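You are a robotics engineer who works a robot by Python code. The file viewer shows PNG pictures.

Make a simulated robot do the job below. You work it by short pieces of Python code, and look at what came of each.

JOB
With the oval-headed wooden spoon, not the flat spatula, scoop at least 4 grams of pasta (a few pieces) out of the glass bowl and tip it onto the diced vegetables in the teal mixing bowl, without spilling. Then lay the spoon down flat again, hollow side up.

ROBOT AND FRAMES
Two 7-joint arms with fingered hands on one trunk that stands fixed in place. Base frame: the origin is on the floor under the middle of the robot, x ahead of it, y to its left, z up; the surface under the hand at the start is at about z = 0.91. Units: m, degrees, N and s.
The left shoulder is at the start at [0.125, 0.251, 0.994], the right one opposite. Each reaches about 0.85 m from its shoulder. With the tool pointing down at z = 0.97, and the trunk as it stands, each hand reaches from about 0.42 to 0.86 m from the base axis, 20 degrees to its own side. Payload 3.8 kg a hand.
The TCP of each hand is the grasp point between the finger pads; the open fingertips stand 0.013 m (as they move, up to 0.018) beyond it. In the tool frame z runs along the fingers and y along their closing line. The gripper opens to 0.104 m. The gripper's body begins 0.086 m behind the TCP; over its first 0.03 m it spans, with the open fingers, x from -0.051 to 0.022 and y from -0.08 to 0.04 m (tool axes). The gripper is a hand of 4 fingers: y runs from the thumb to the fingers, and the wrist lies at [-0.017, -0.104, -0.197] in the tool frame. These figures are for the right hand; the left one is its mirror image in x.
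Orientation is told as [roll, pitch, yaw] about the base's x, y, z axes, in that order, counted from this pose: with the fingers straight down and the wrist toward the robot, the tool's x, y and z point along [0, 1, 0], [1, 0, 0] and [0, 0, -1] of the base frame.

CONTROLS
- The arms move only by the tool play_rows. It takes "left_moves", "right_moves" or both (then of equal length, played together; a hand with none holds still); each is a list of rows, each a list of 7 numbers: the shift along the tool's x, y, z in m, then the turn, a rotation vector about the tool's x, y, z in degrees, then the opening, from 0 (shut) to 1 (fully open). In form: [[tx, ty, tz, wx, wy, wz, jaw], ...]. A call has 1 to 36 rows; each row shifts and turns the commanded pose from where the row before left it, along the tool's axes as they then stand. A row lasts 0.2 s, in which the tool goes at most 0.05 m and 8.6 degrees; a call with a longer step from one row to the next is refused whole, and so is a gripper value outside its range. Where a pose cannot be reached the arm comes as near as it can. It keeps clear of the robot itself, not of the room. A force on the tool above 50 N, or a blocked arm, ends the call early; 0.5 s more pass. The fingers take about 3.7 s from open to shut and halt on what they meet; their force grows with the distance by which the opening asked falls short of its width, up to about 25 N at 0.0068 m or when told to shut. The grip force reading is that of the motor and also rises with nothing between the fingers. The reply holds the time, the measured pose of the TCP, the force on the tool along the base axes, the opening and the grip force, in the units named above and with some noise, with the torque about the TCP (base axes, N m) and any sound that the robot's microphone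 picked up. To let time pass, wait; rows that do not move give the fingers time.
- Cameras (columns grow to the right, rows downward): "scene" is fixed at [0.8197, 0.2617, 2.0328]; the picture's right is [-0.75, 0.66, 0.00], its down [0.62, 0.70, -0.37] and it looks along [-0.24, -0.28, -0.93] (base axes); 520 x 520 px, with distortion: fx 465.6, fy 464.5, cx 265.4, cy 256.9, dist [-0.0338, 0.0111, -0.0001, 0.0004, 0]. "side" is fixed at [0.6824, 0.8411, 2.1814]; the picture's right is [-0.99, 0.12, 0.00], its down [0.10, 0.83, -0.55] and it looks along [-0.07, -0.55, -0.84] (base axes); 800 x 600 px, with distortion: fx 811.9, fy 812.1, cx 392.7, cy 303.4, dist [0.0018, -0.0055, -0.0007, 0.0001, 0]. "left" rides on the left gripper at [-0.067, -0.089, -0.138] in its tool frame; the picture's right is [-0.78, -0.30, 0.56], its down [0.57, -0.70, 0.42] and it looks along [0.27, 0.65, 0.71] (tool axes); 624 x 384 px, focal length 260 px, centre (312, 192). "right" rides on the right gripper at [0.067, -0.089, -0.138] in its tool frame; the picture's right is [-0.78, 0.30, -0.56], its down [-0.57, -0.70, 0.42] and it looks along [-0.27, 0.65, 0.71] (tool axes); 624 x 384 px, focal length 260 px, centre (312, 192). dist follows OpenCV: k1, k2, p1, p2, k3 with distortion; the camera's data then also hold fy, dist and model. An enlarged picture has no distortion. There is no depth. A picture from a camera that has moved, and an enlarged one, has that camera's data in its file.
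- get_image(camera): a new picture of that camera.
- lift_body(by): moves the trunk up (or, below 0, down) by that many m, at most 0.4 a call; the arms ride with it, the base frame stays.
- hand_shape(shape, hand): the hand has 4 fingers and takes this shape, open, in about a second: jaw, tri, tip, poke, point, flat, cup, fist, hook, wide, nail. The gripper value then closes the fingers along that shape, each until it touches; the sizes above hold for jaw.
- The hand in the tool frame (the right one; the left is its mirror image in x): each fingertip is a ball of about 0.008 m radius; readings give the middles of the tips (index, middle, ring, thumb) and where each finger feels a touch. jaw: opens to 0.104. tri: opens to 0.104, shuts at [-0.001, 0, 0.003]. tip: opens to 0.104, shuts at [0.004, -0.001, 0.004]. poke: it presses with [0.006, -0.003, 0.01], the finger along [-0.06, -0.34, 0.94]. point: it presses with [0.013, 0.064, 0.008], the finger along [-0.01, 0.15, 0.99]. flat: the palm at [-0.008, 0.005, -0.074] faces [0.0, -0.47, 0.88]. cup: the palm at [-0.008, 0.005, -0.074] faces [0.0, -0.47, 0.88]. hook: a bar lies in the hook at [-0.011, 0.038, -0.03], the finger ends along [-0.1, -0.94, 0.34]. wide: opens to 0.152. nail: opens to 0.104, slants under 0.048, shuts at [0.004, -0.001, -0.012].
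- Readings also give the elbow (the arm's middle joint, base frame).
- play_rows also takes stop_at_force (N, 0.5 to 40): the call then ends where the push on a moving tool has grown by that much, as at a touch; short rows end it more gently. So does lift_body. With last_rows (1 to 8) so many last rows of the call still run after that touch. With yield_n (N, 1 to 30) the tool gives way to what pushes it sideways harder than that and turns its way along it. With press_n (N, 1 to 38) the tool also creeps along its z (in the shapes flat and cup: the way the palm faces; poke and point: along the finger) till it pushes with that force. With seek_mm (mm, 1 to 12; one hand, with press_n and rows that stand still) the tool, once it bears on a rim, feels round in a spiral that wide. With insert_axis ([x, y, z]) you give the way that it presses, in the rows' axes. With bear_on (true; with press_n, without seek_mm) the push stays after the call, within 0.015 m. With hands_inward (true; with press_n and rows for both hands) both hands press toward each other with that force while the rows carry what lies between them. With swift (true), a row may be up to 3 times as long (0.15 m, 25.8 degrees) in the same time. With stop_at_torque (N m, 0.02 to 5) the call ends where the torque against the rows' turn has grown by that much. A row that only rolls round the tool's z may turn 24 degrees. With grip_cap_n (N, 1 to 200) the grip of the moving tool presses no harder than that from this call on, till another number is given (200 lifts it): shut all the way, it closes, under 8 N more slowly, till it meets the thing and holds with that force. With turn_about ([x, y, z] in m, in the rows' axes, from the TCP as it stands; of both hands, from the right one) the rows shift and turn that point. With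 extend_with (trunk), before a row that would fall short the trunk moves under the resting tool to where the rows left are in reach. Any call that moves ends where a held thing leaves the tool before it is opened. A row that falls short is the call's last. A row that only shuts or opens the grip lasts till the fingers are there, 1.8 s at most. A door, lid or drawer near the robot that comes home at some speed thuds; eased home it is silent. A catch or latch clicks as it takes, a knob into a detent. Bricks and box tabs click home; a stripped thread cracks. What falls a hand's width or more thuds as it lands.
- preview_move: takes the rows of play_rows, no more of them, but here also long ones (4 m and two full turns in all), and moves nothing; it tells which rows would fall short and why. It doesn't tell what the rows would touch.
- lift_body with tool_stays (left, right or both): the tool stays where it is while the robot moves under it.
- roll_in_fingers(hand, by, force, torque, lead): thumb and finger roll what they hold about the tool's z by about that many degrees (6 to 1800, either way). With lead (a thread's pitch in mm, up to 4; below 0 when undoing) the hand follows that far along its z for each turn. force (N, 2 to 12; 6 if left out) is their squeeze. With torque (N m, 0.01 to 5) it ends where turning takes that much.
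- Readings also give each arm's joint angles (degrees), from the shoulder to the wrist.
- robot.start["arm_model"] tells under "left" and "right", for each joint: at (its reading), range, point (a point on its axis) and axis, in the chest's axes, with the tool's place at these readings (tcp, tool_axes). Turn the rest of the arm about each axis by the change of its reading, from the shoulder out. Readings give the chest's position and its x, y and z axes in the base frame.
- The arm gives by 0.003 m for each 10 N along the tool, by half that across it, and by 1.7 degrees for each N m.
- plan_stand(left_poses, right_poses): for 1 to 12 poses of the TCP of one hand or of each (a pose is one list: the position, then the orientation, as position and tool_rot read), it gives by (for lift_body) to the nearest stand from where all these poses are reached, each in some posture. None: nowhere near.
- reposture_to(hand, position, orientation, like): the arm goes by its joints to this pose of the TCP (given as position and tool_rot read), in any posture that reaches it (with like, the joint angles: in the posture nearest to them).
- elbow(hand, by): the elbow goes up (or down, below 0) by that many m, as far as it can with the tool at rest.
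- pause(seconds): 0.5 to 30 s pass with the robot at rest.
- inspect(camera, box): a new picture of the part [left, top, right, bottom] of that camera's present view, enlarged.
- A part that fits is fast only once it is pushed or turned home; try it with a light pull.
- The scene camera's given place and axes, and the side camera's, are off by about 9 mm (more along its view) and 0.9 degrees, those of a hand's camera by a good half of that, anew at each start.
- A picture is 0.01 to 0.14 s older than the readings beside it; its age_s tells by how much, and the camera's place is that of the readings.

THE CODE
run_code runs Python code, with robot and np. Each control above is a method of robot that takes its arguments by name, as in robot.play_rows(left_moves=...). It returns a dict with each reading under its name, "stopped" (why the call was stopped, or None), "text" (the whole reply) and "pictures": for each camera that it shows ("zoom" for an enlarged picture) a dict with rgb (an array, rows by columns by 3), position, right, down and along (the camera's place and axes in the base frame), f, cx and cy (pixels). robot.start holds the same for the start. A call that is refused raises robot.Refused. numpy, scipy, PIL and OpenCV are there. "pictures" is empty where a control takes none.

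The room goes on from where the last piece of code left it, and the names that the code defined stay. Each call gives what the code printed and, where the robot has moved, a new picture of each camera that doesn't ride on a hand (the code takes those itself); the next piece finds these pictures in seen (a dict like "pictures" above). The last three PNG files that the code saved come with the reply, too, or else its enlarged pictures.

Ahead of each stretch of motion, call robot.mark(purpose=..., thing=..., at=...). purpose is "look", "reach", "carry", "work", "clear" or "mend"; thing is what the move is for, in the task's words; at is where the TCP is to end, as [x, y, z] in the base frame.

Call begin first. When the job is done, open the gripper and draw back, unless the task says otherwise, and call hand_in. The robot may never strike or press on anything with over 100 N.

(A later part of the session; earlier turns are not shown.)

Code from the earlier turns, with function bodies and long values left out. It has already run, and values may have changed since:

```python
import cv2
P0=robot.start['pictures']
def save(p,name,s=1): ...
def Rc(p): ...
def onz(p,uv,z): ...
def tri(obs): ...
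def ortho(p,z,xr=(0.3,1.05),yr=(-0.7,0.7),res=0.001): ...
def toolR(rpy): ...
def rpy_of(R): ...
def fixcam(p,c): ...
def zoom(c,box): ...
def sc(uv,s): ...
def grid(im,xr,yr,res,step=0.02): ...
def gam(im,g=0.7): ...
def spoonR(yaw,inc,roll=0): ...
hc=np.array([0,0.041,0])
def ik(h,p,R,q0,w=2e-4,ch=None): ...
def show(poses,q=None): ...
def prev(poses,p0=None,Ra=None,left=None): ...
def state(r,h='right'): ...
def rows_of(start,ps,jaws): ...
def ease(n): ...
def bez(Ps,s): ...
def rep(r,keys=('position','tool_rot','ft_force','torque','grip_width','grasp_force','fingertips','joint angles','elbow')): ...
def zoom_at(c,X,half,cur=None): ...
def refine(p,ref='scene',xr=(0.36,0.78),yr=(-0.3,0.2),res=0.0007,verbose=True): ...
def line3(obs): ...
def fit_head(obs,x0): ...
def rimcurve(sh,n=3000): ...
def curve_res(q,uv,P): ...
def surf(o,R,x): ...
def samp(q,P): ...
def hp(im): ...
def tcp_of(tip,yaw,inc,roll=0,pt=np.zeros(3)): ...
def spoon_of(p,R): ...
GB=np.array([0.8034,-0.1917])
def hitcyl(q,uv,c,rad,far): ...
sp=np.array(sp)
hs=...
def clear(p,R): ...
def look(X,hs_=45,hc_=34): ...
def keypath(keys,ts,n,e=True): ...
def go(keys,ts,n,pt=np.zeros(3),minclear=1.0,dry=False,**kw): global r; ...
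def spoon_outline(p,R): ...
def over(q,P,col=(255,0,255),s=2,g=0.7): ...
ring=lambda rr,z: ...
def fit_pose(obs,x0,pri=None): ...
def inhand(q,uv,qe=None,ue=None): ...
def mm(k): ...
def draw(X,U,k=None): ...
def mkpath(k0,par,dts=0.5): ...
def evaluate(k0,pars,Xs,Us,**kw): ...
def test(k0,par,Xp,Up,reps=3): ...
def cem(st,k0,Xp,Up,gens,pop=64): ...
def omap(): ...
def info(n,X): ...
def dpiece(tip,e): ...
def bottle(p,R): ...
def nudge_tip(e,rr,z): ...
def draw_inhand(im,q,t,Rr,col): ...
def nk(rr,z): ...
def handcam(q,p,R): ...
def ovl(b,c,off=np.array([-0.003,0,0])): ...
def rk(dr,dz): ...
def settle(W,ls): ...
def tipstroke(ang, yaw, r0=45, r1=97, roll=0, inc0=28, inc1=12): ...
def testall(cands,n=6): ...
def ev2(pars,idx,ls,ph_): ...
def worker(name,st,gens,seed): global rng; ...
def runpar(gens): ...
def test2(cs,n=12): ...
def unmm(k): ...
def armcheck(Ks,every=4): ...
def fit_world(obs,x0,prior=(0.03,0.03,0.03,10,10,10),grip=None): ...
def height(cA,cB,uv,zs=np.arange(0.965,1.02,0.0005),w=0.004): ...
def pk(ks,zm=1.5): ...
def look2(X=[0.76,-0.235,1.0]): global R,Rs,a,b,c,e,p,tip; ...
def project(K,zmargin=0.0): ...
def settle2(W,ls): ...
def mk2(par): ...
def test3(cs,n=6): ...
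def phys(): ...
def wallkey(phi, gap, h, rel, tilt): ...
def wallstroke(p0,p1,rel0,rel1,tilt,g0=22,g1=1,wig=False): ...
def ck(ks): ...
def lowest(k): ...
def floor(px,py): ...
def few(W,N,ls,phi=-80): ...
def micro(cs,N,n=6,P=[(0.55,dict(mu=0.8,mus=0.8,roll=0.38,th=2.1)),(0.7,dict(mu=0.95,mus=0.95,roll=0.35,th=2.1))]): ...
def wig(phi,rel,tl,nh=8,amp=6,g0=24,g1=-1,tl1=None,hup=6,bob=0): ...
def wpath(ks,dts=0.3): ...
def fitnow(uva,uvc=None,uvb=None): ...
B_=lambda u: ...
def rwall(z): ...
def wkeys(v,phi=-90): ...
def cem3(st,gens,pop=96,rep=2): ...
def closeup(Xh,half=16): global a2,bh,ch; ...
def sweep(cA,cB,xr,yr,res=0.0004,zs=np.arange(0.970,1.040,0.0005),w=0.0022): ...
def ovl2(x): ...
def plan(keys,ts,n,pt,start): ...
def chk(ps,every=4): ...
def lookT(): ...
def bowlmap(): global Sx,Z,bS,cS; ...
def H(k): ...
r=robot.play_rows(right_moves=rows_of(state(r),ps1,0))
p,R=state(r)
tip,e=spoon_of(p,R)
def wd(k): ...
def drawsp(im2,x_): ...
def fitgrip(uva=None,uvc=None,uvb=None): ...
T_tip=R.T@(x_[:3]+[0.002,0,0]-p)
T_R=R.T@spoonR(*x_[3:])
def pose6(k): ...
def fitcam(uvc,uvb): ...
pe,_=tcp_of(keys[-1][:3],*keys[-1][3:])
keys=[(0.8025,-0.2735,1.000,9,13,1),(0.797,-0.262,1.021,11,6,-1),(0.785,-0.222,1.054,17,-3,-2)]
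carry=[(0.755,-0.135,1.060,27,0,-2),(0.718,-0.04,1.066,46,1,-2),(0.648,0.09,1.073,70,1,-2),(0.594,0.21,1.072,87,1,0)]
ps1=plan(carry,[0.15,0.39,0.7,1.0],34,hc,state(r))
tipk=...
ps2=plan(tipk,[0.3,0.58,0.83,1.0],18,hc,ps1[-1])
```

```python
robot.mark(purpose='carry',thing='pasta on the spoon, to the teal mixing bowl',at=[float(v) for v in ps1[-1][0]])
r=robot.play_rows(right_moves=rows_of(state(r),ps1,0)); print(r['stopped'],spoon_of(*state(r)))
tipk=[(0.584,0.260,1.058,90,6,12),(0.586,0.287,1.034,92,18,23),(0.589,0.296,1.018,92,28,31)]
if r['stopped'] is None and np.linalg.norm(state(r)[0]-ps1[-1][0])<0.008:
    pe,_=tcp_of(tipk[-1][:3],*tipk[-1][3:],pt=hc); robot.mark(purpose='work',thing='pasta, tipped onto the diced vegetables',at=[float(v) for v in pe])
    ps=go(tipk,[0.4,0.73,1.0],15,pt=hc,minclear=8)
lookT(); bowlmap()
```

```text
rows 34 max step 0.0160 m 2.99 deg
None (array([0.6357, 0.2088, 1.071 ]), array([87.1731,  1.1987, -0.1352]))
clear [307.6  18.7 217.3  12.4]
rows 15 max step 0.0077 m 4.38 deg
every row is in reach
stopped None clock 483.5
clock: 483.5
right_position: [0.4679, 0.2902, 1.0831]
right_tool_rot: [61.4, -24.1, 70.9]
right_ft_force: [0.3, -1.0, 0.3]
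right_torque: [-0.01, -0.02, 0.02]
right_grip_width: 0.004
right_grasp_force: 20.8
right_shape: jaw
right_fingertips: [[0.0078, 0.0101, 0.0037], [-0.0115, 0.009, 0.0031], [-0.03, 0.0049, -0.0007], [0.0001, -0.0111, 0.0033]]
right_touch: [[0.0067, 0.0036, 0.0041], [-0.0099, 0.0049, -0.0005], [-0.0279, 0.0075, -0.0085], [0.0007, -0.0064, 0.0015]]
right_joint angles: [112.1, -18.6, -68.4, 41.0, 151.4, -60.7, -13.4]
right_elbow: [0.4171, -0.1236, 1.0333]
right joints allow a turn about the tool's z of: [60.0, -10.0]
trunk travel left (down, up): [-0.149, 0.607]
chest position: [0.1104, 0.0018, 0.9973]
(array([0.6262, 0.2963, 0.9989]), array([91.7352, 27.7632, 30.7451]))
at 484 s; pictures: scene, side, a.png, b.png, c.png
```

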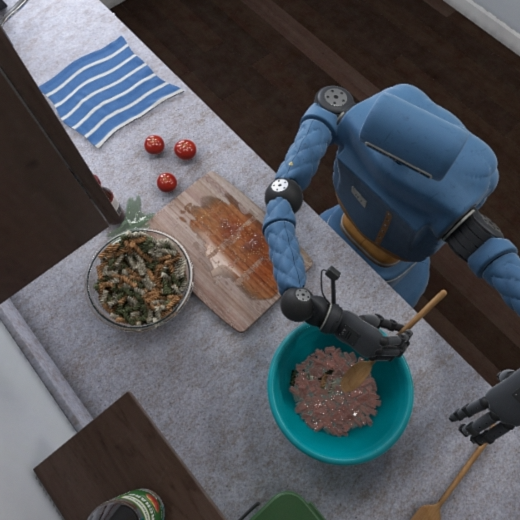

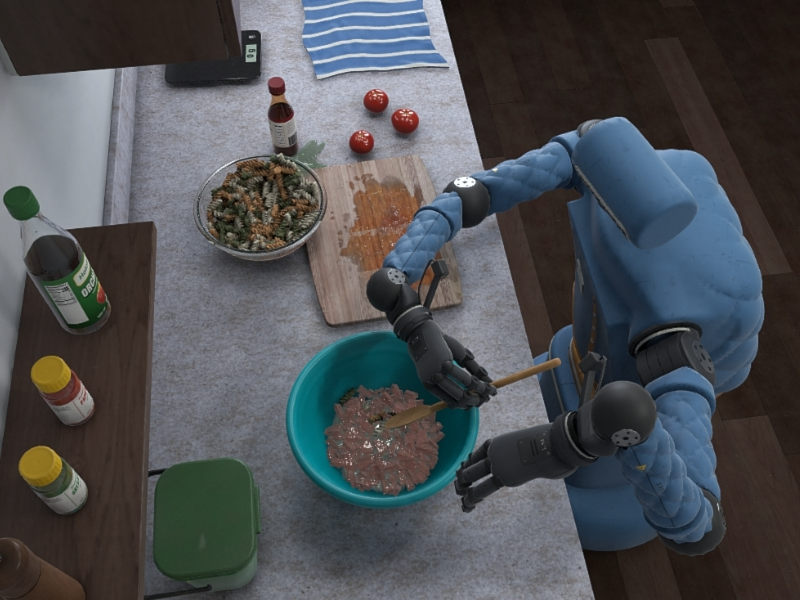

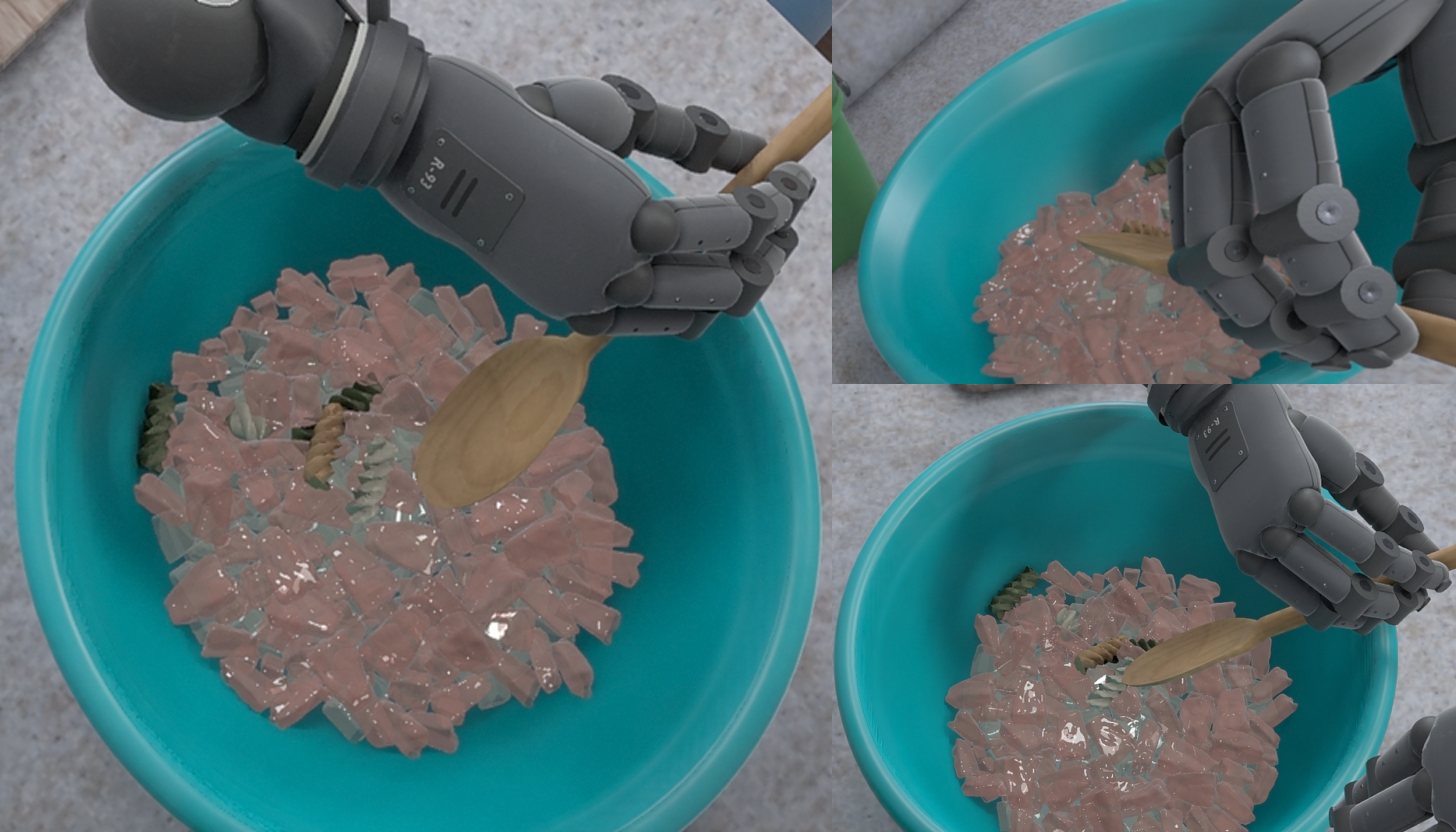

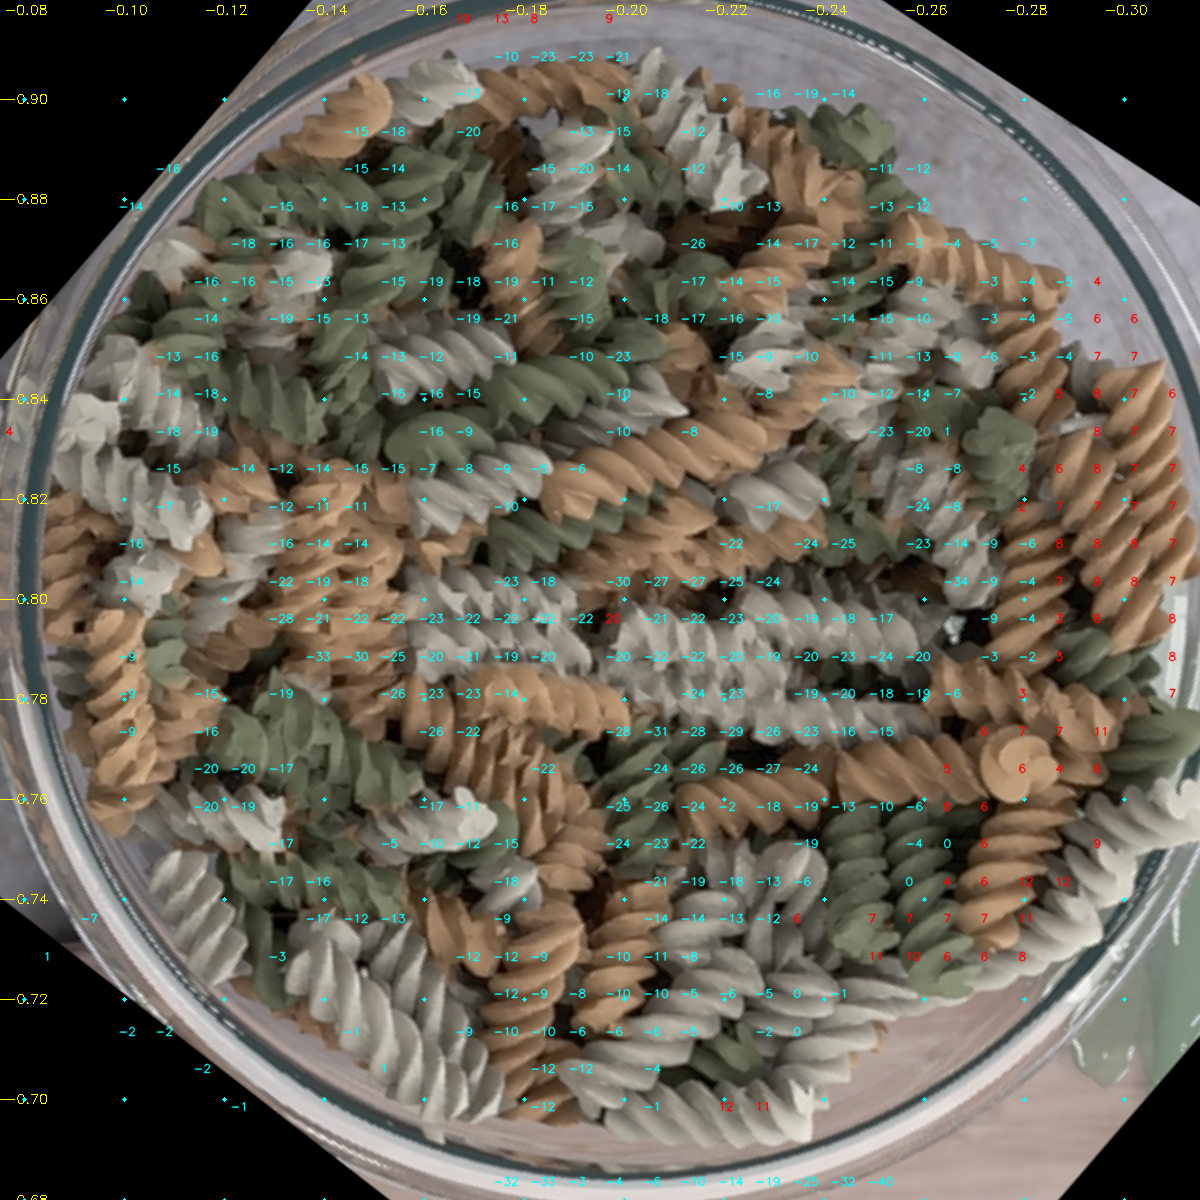

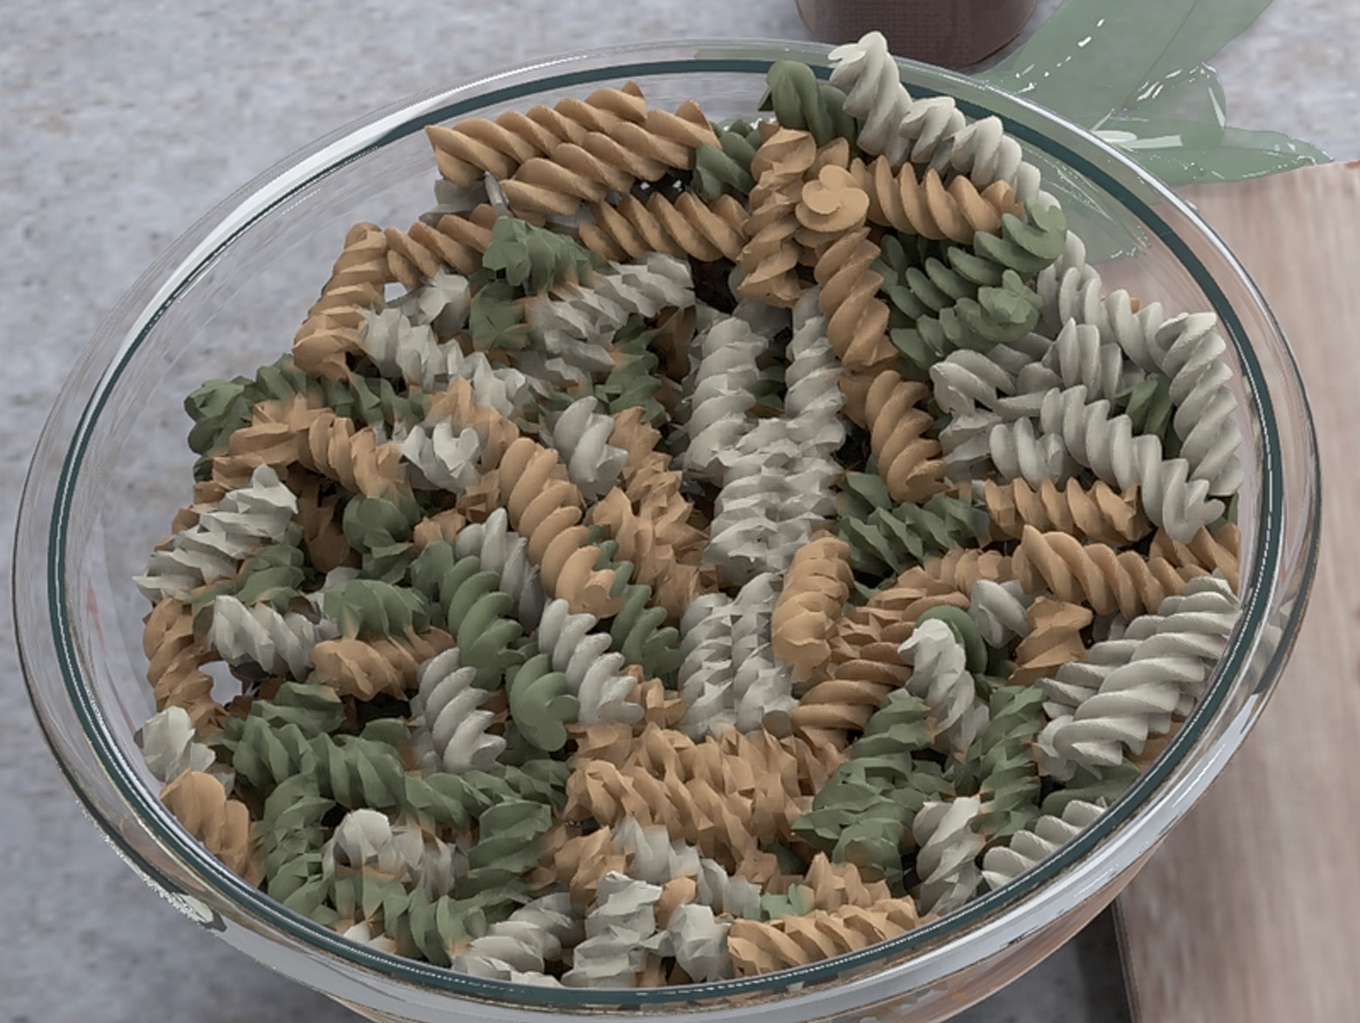

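```python
c4=zoom_at('scene',[0.755,-0.283,1.008],15); b4=zoom_at('side',[0.755,-0.283,1.008],18)
A=np.hstack([cv2.resize(gam(c4['rgb']),(780,780),interpolation=cv2.INTER_CUBIC),cv2.resize(gam(b4['rgb']),(1040,780),interpolation=cv2.INTER_CUBIC)]); save(A,'a.png')
```

```text
at 484 s; pictures: a.png
```

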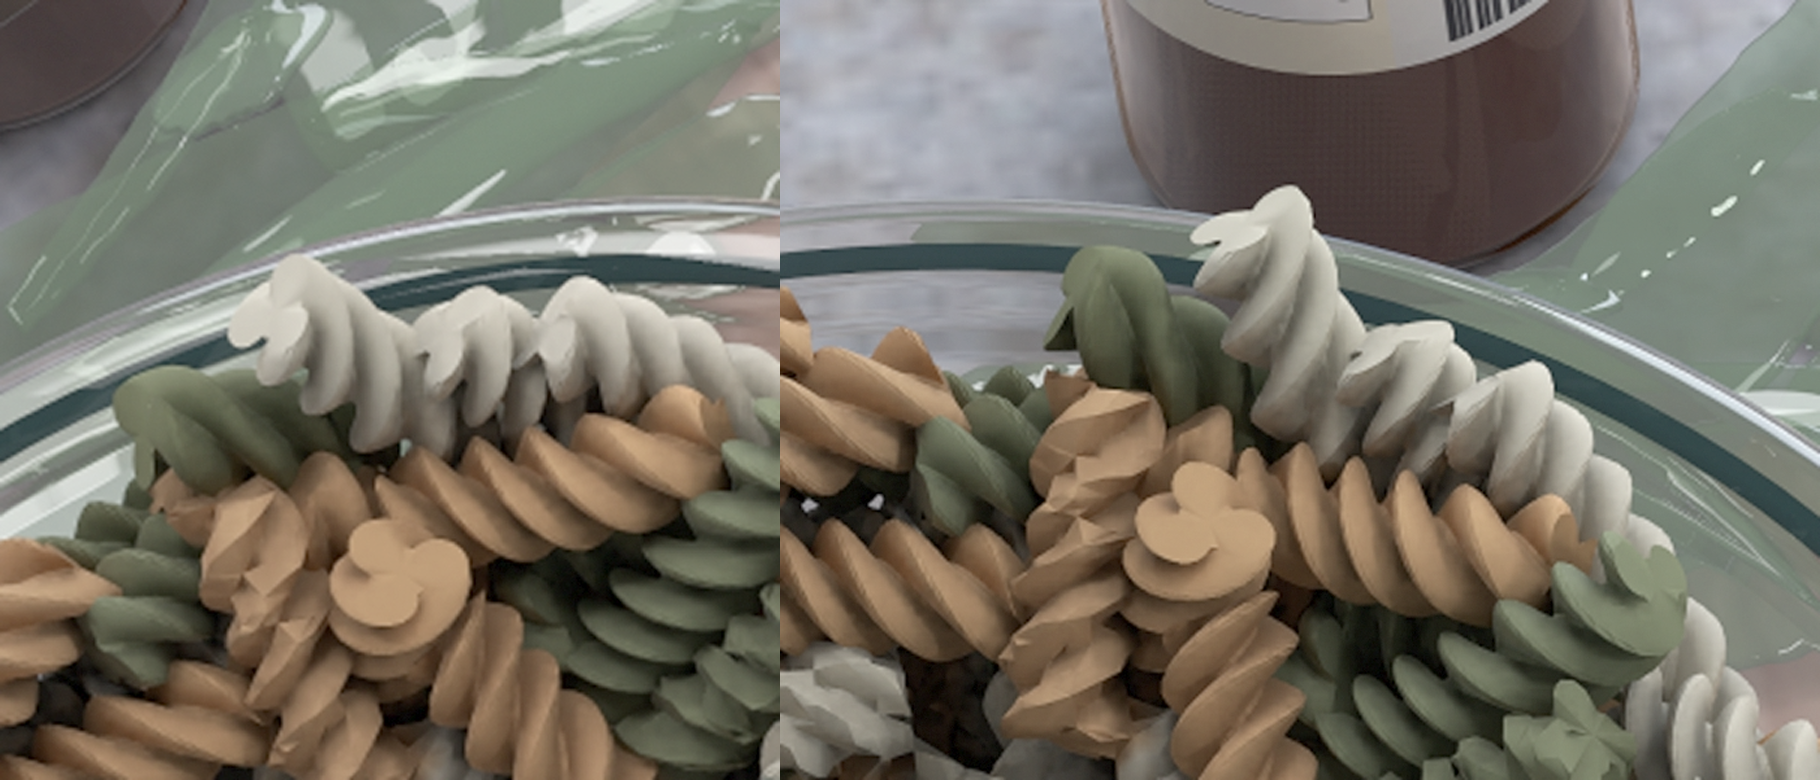

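```python
for nm,u1,u2 in [('#7 top',(272,312),(1250,225)),('#12 top',(440,340),(1385,348)),('#13 top',(560,340),(1475,408))]:
    X_,er=tri([(c4,sc(u1,1.5)),(b4,sc(np.array(u2)-[780,0],1.3))]); print(nm,X_.round(4),er,np.hypot(*(X_[:2]-GB)).round(4))
for uv in [(330,370),(375,400),(430,420),(180,420),(270,420)]:
    s_,X_=height(c4,b4,sc(uv,1.5),zs=np.arange(0.985,1.035,0.0005),w=0.003); print(uv,round(s_,2),X_.round(4),'r',np.hypot(*(X_[:2]-GB)).round(4))
# board
cb=zoom_at('scene',[0.56,-0.12,0.926],115); xr,yr=(0.40,0.76),(-0.38,0.14)
save(grid(gam(ortho(cb,0.926,xr,yr,0.0004)[0]),xr,yr,0.0004,0.04),'a.png')
save(grid(gam(ortho(fixcam(P0['side'],'side'),0.926,xr,yr,0.0004)[0]),xr,yr,0.0004,0.04),'b.png')
print(hs.round(3)); print(sp[sp[:,1]>0.08][::3].round(4))
```

```text
#7 top [ 0.7604 -0.2956  1.0216] [0.5, 0.5] 0.1124
#12 top [ 0.7488 -0.2866  1.0126] [0.3, 0.3] 0.1095
#13 top [ 0.7401 -0.2787  1.0119] [0.4, 0.4] 0.1076
(330, 370) 0.82 [ 0.76   -0.2871  1.02  ] r 0.1048
(375, 400) 0.92 [ 0.7593 -0.2744  1.033 ] r 0.0938
(430, 420) 0.73 [ 0.7547 -0.283   1.0065] r 0.1035
(180, 420) 0.96 [ 0.7745 -0.2952  1.015 ] r 0.1074
(270, 420) 0.93 [ 0.7673 -0.2916  1.0105] r 0.1062
[[ 0.008  0.011  0.004  0.011]
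 [-0.01   0.011  0.004  0.011]
 [-0.03   0.01   0.     0.011]
 [ 0.    -0.012  0.003  0.011]
 [ 0.009  0.024 -0.009  0.012]
 [-0.011  0.026 -0.007  0.012]
 [-0.031  0.024 -0.012  0.012]
 [ 0.    -0.026 -0.016  0.013]
 [ 0.002 -0.04  -0.046  0.016]
 [ 0.002 -0.04  -0.08   0.02 ]
 [ 0.01   0.036 -0.03   0.013]
 [-0.011  0.042 -0.03   0.013]
 [-0.033  0.038 -0.035  0.013]
 [-0.013  0.01  -0.09   0.035]
 [-0.015 -0.04  -0.12   0.038]
 [-0.017 -0.075 -0.15   0.04 ]
 [-0.017 -0.104 -0.197  0.045]
 [ 0.07  -0.095 -0.145  0.025]]
[[ 0.      0.083  -0.0033  0.0062]
 [ 0.      0.092  -0.0033  0.0062]
 [ 0.      0.101  -0.0033  0.0062]
 [ 0.      0.11   -0.0033  0.0062]
 [ 0.      0.119  -0.0033  0.0062]
 [ 0.      0.128  -0.0033  0.0062]
 [ 0.      0.137  -0.0033  0.0062]
 [ 0.      0.146  -0.0033  0.0062]
 [ 0.      0.155  -0.0033  0.0062]
 [ 0.      0.164  -0.0033  0.0062]
 [ 0.      0.173  -0.0033  0.0062]
 [ 0.      0.182  -0.0033  0.0062]
 [ 0.      0.191  -0.0033  0.0062]
 [ 0.      0.2    -0.0033  0.0062]
 [ 0.      0.209  -0.0033  0.0062]
 [ 0.      0.218  -0.0033  0.0062]
 [ 0.      0.227  -0.0033  0.0062]
 [ 0.      0.236  -0.0033  0.0062]
 [ 0.      0.245  -0.0033  0.0062]
 [ 0.      0.254  -0.0033  0.0062]
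 [ 0.      0.263  -0.0033  0.0062]
 [ 0.      0.272  -0.0033  0.0062]
 [ 0.      0.281  -0.0033  0.0062]
 [ 0.      0.29   -0.0033  0.0062]]
at 484 s; pictures: a.png, b.png
```

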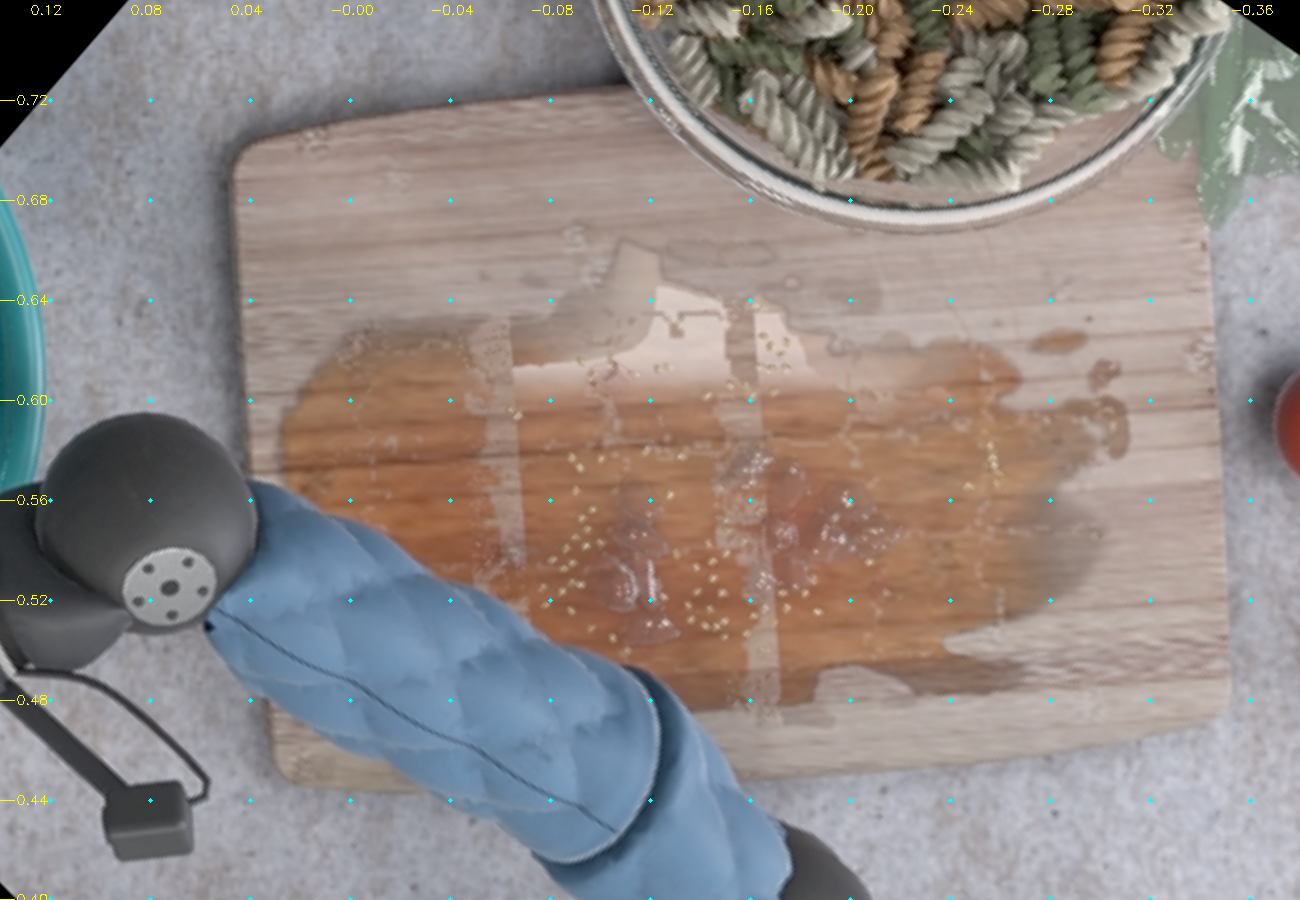

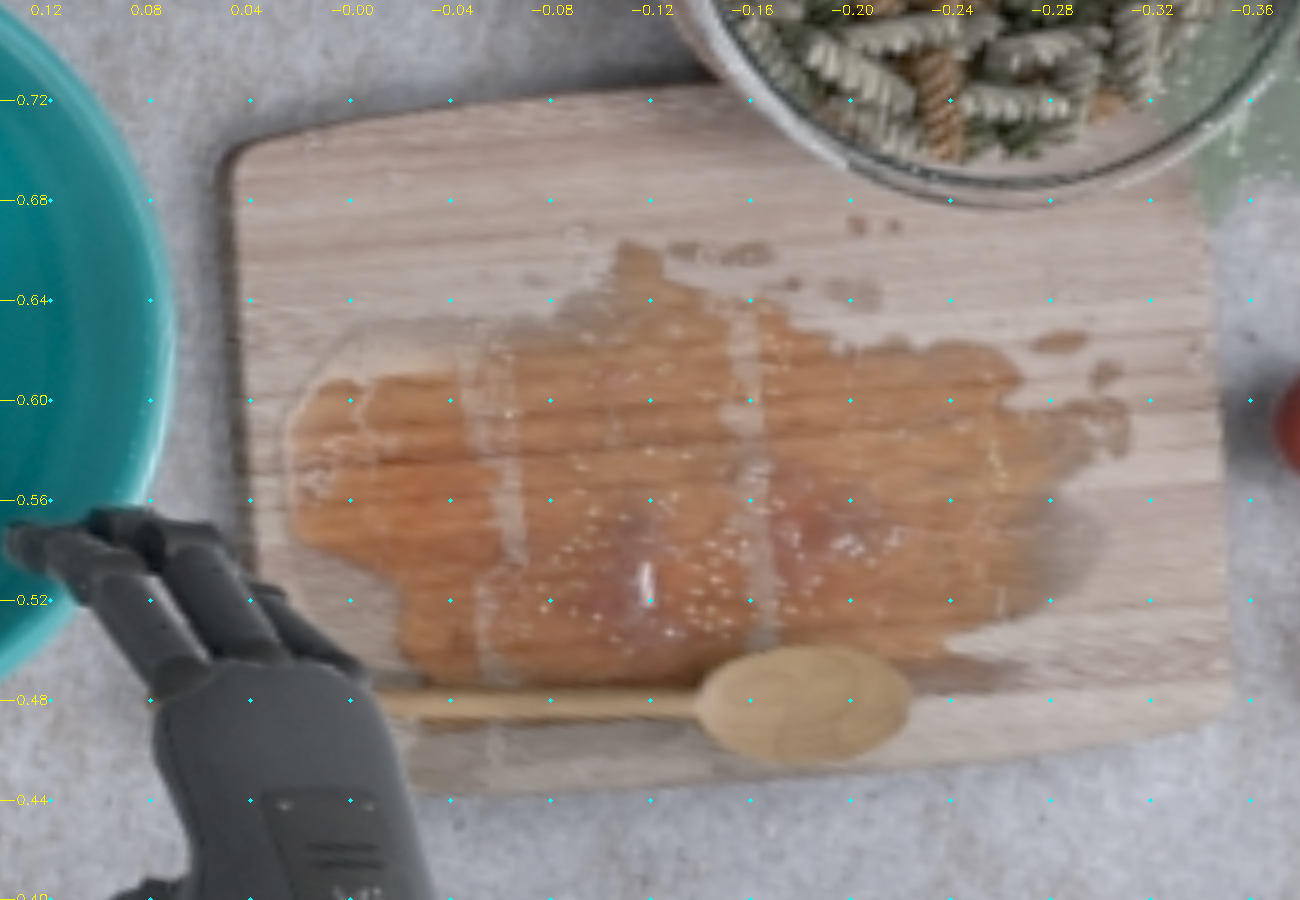

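```python
gp=(np.array([0,0,0.0015])-T_tip)@T_R; print('grip in spoon frame',gp)
def G(pos,yaw,inc,roll): return np.r_[np.array(pos)+spoonR(yaw,inc,roll)@(hc-gp),yaw,inc,roll]
lay=[(0.586,0.268,1.056,88,16,19),(0.575,0.135,1.082,66,6,6),(0.522,-0.075,1.050,29,-3,1),G((0.479,-0.056,0.972),6,-9,0),G((0.479,-0.057,0.954),4.5,-10,0)]
ts=[0.15,0.38,0.66,0.89,1.0]
ps=go(lay,ts,30,pt=hc,dry=True); chk(ps,3)
print(ps[-1][0],rpy_of(ps[-1][1]))
pp,RR=ps[-1]; print('hand low',(pp+hs[:,:3]@RR.T)[:,2]-hs[:,3]); S_=pp+(T_tip+sp[:,:3]@T_R.T)@RR.T; i_=np.abs(S_[:,1]-0.031).argmin(); print('handle at edge',S_[i_],'butt',S_[-1])
ps_b=[(np.array([0.479,-0.057,z]),toolR([ln,0,-1])) for z,ln in[(0.949,12),(0.947,4),(0.944,-3),(0.939,4)]]
print(robot.preview_move(right_moves=rows_of(state(r),ps+ps_b,0))['text'][:400])
```

```text
grip in spoon frame [-0.0007  0.1801 -0.0001]
clear [144.1  23.9 162.   17.5]
rows 30 max step 0.0258 m 6.09 deg
every row is in reach
NOT RUN
2 tcp [0.461 0.285 1.09 ] el [ 0.406 -0.108  1.061] wr [0.589 0.112 1.147] err 0.0 0.0 [29.1 22.8] [118 -21 -70  34 150 -67 -14]
5 tcp [0.453 0.271 1.095] el [ 0.407 -0.125  1.085] wr [0.572 0.104 1.184] err 0.0 0.0 [36.4 29.9] [122 -18 -73  40 147 -67  -9]
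8 tcp [0.448 0.24  1.1  ] el [ 0.413 -0.177  1.117] wr [0.54  0.075 1.218] err 0.0 0.0 [41.6 36.7] [128  -8 -78  56 143 -61   3]
11 tcp [0.449 0.192 1.098] el [ 0.401 -0.245  1.161] wr [0.498 0.026 1.24 ] err 0.0 0.0 [34.  45.1] [137   4 -86  75 138 -52  21]
14 tcp [0.448 0.132 1.08 ] el [ 0.359 -0.312  1.208] wr [ 0.447 -0.027  1.236] err 0.0 0.0 [81.9 62.5] [149  16 -97  95 131 -43  42]
17 tcp [0.451 0.064 1.052] el [ 0.296 -0.355  1.247] wr [ 0.401 -0.077  1.219] err 0.0 0.0 [111.1 101.4] [ 164   24 -111  112  122  -37   64]
20 tcp [0.464 0.001 1.02 ] el [ 0.267 -0.382  1.253] wr [ 0.38  -0.112  1.193] err 0.0 0.0 [110.6 142.7] [ 170   28 -118  122  108  -40   84]
23 tcp [ 0.477 -0.05   0.984] el [ 0.264 -0.402  1.243] wr [ 0.373 -0.135  1.162] err 0.0 0.0 [134.8 188.1] [ 170   32 -122  129   96  -46   99]
26 tcp [ 0.479 -0.057  0.965] el [ 0.268 -0.396  1.245] wr [ 0.37  -0.133  1.144] err 0.0 0.0 [146.6 197.2] [ 170   31 -124  131   91  -47  105]
29 tcp [ 0.479 -0.057  0.955] el [ 0.271 -0.391  1.246] wr [ 0.369 -0.131  1.135] err 0.0 0.0 [152.2 199.2] [ 169   30 -125  132   89  -47  108]
[ 0.479  -0.0575  0.9554] [17.6655 -1.2133 -0.9444]
hand low [0.9433 0.9377 0.9355 0.9413 0.9552 0.9473 0.946  0.9571 0.983  1.0114 0.9748 0.9686 0.9666 1.0024 1.0263 1.0516 1.0907 1.0878]
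handle at edge [0.4728 0.0298 0.9354] butt [0.471  0.0534 0.9312]
rows 34 max step 0.0258 m 8.00 deg
every row is in reach
right fingertips at the last pose, as now bent (base frame): [[0.488, -0.048, 0.933], [0.487, -0.067, 0.932], [0.483, -0.087, 0.935], [0.467, -0.056, 0.934]]
at 484 s; pictures: scene, side
```

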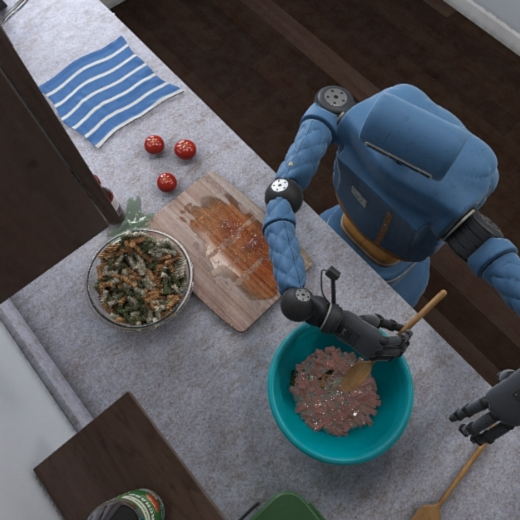

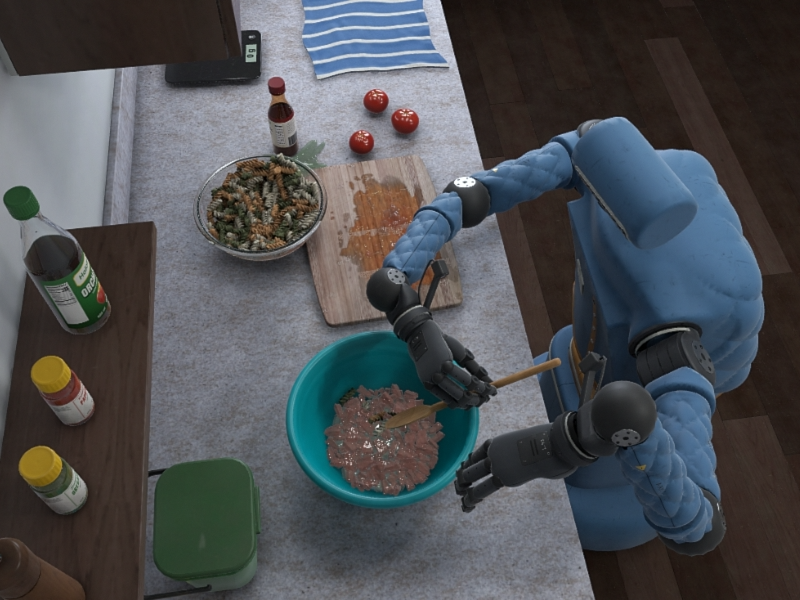

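```python
robot.mark(purpose='carry',thing='wooden spoon',at=[0.479,-0.057,0.939])
ps=go(lay,ts,30,pt=hc,minclear=8)
def lookB():
    global p,R
    p,R=state(r)
    s1=zoom_at('scene',[0.478,-0.09,0.94],72); s2=zoom_at('side',[0.478,-0.04,0.94],42); s3=zoom('right',[230,170,578,384])
    A=np.zeros((832,1456,3),np.uint8); A[:,:832]=cv2.resize(gam(s1['rgb']),(832,832),interpolation=cv2.INTER_CUBIC); A[:384,832:]=gam(s3['rgb'])[:384,:624]; A[384:,832:]=cv2.resize(gam(s2['rgb']),(624,468),interpolation=cv2.INTER_AREA)[:448]; save(A,'a.png'); return s1,s2,s3
s1,s2,s3=lookB()
```

```text
clear [144.1  23.9 162.   17.5]
rows 30 max step 0.0258 m 6.09 deg
every row is in reach
stopped None clock 490.6
clock: 490.6
right_position: [0.4795, -0.0585, 0.9525]
right_tool_rot: [18.3, -0.9, -0.5]
right_ft_force: [-0.2, 0.5, 0.0]
right_torque: [0.0, 0.02, 0.03]
right_grip_width: 0.0048
right_grasp_force: 20.1
right_shape: jaw
right_fingertips: [[0.0078, 0.0101, 0.0037], [-0.0115, 0.009, 0.0031], [-0.0298, 0.0046, -0.0004], [0.0001, -0.011, 0.0024]]
right_touch: [[0.0065, 0.0059, 0.0046], [-0.0102, 0.0047, 0.0003], [-0.0281, 0.0076, -0.0085], [0.001, -0.0056, 0.0016]]
right_joint angles: [148.2, 38.8, -101.8, 133.1, 82.8, -67.1, 106.7]
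right_elbow: [0.3265, -0.4268, 1.1708]
right joints allow a turn about the tool's z of: [130.0, -250.0]
trunk travel left (down, up): [-0.149, 0.607]
chest position: [0.1106, 0.0006, 0.9962]
(array([ 0.4957, -0.235 ,  0.9804]), array([ 4.9989, -9.3386, -0.255 ]))
at 491 s; pictures: scene, side, a.png
```

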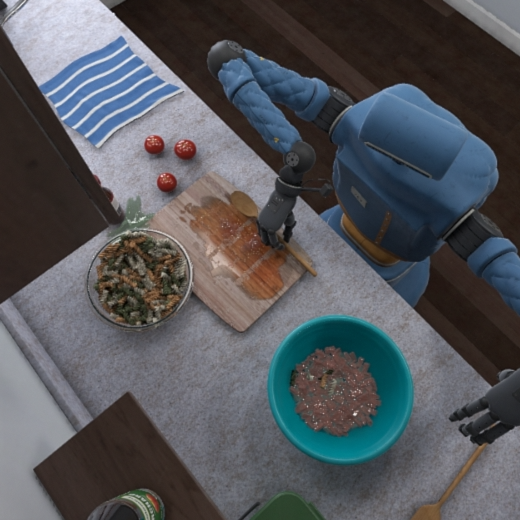

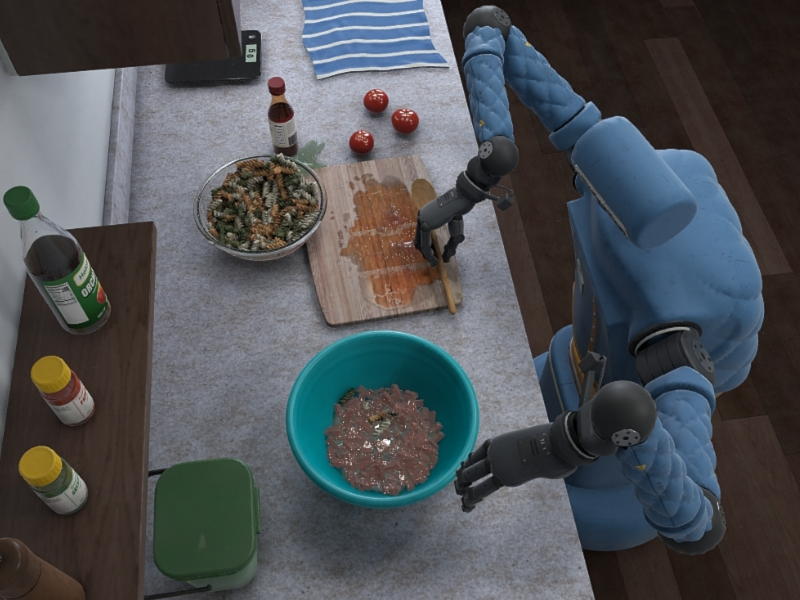

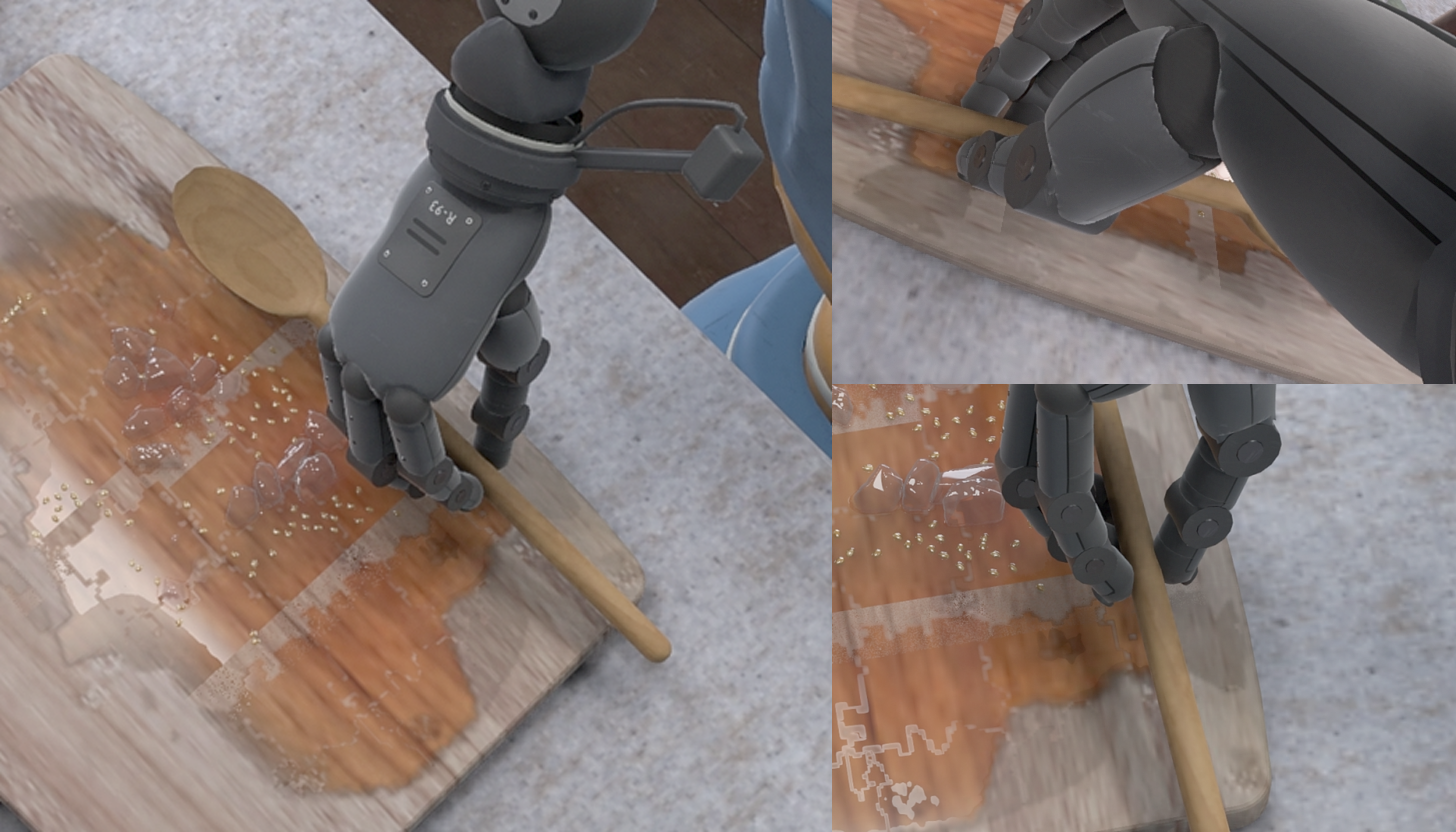

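```python
def tgo(keys,ts,n,jaw=0,**kw):
    global r
    p_,R_=state(r); ks=keypath([np.r_[p_,rpy_of(R_)]]+list(keys),[0]+list(ts),n)
    rows=rows_of((p_,R_),[(k[:3],toolR(k[3:])) for k in ks],jaw)
    pv=robot.preview_move(right_moves=rows)['text'].split('\n')[0]; print(pv)
    if pv.startswith('every'): r=robot.play_rows(right_moves=rows,**kw); rep(r)
tgo([(0.479,-0.058,0.949,5,-1,-0.5)],[1],8,stop_at_force=10)
s1,s2,s3=lookB()
```

```text
rows 8 max step 0.0006 m 2.05 deg
every row is in reach
stopped None clock 492.7
clock: 492.7
right_position: [0.4776, -0.0568, 0.95]
right_tool_rot: [4.6, -1.1, -0.8]
right_ft_force: [0.6, -1.0, -0.8]
right_torque: [0.01, -0.03, 0.05]
right_grip_width: 0.0021
right_grasp_force: 20.4
right_shape: jaw
right_fingertips: [[0.0071, 0.006, 0.0025], [-0.0119, 0.0049, 0.0026], [-0.03, 0.0042, -0.0018], [0.0002, -0.0028, -0.0001]]
right_joint angles: [152.0, 29.1, -103.2, 127.9, 88.5, -75.3, 101.8]
right_elbow: [0.3382, -0.382, 1.2002]
right joints allow a turn about the tool's z of: [120.0, -240.0]
trunk travel left (down, up): [-0.149, 0.607]
chest position: [0.1109, 0.0008, 0.9957]
at 493 s; pictures: scene, side, a.png
```

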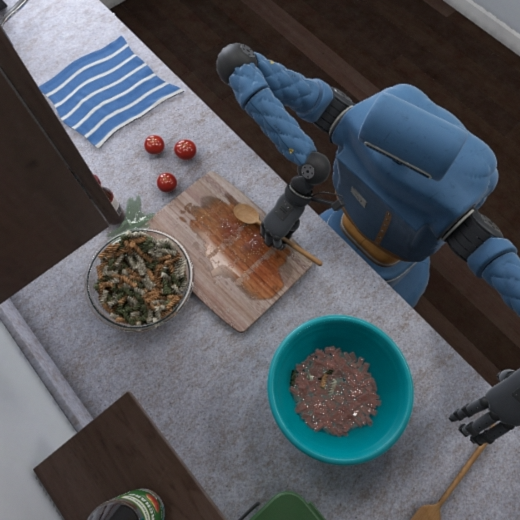

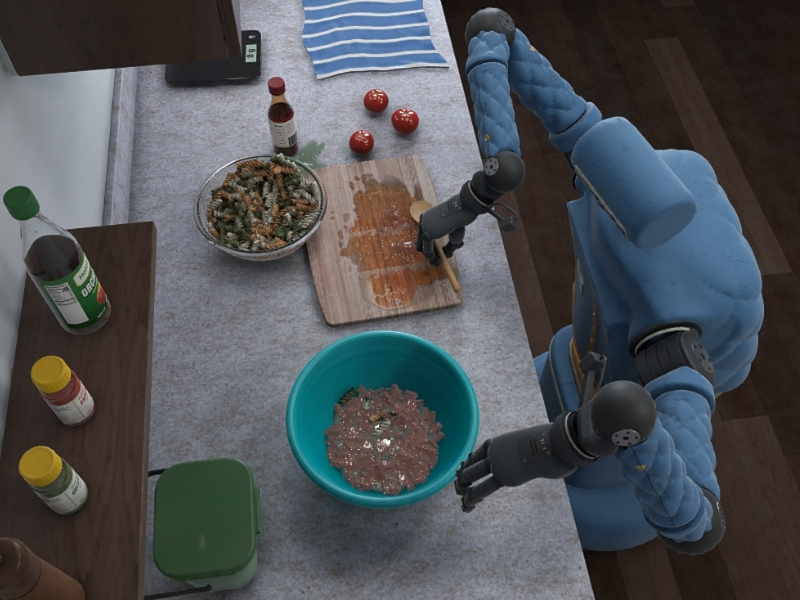

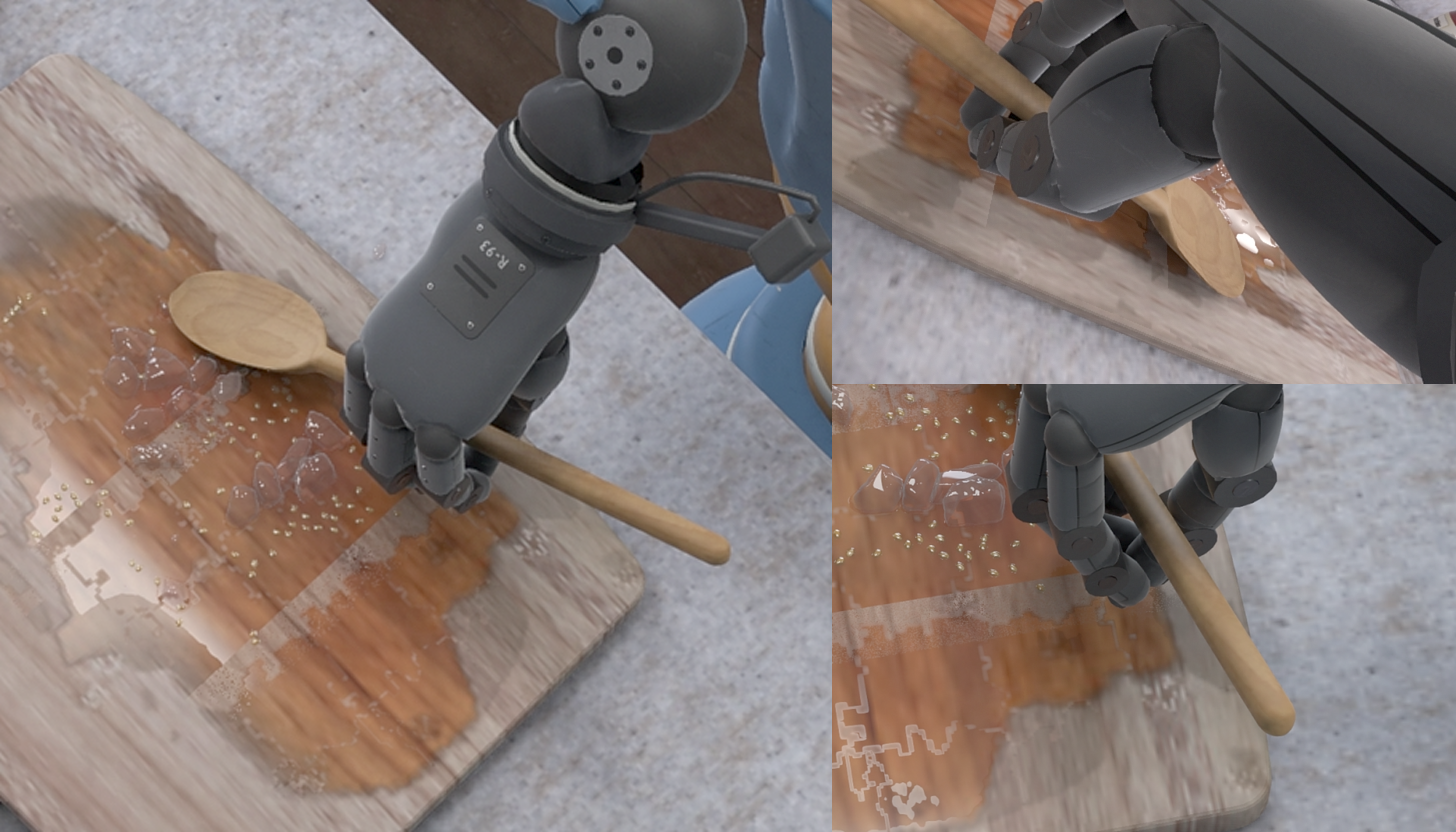

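```python
h1=zoom_at('scene',[0.505,-0.185,0.94],26); h2=zoom_at('side',[0.505,-0.185,0.94],30)
Xd=onz(s1,sc((377,251),1.6),0.912)[0]; print(Xd); h3=zoom_at('scene',Xd,14); h4=zoom_at('side',[0.475,-0.02,0.97],45)
A=np.zeros((1200,1420,3),np.uint8); A[:600,:600]=cv2.resize(gam(h1['rgb']),(600,600),interpolation=cv2.INTER_CUBIC); A[:600,620:]=gam(h2['rgb'])[:600,:800]; A[600:,:600]=cv2.resize(gam(h3['rgb']),(600,600),interpolation=cv2.INTER_CUBIC); A[600:,620:]=gam(h4['rgb'])[:600,:800]; save(A,'a.png')
print('butt',tri([(s1,sc((715,549),1.6)),(s2,sc(np.array([1276,715])-[832,384],0.78))]))
```

```text
[ 0.4262 -0.1776  0.912 ]
butt (array([0.4543, 0.0561, 1.0217]), [3.5, 3.5])
at 493 s; pictures: a.png
```

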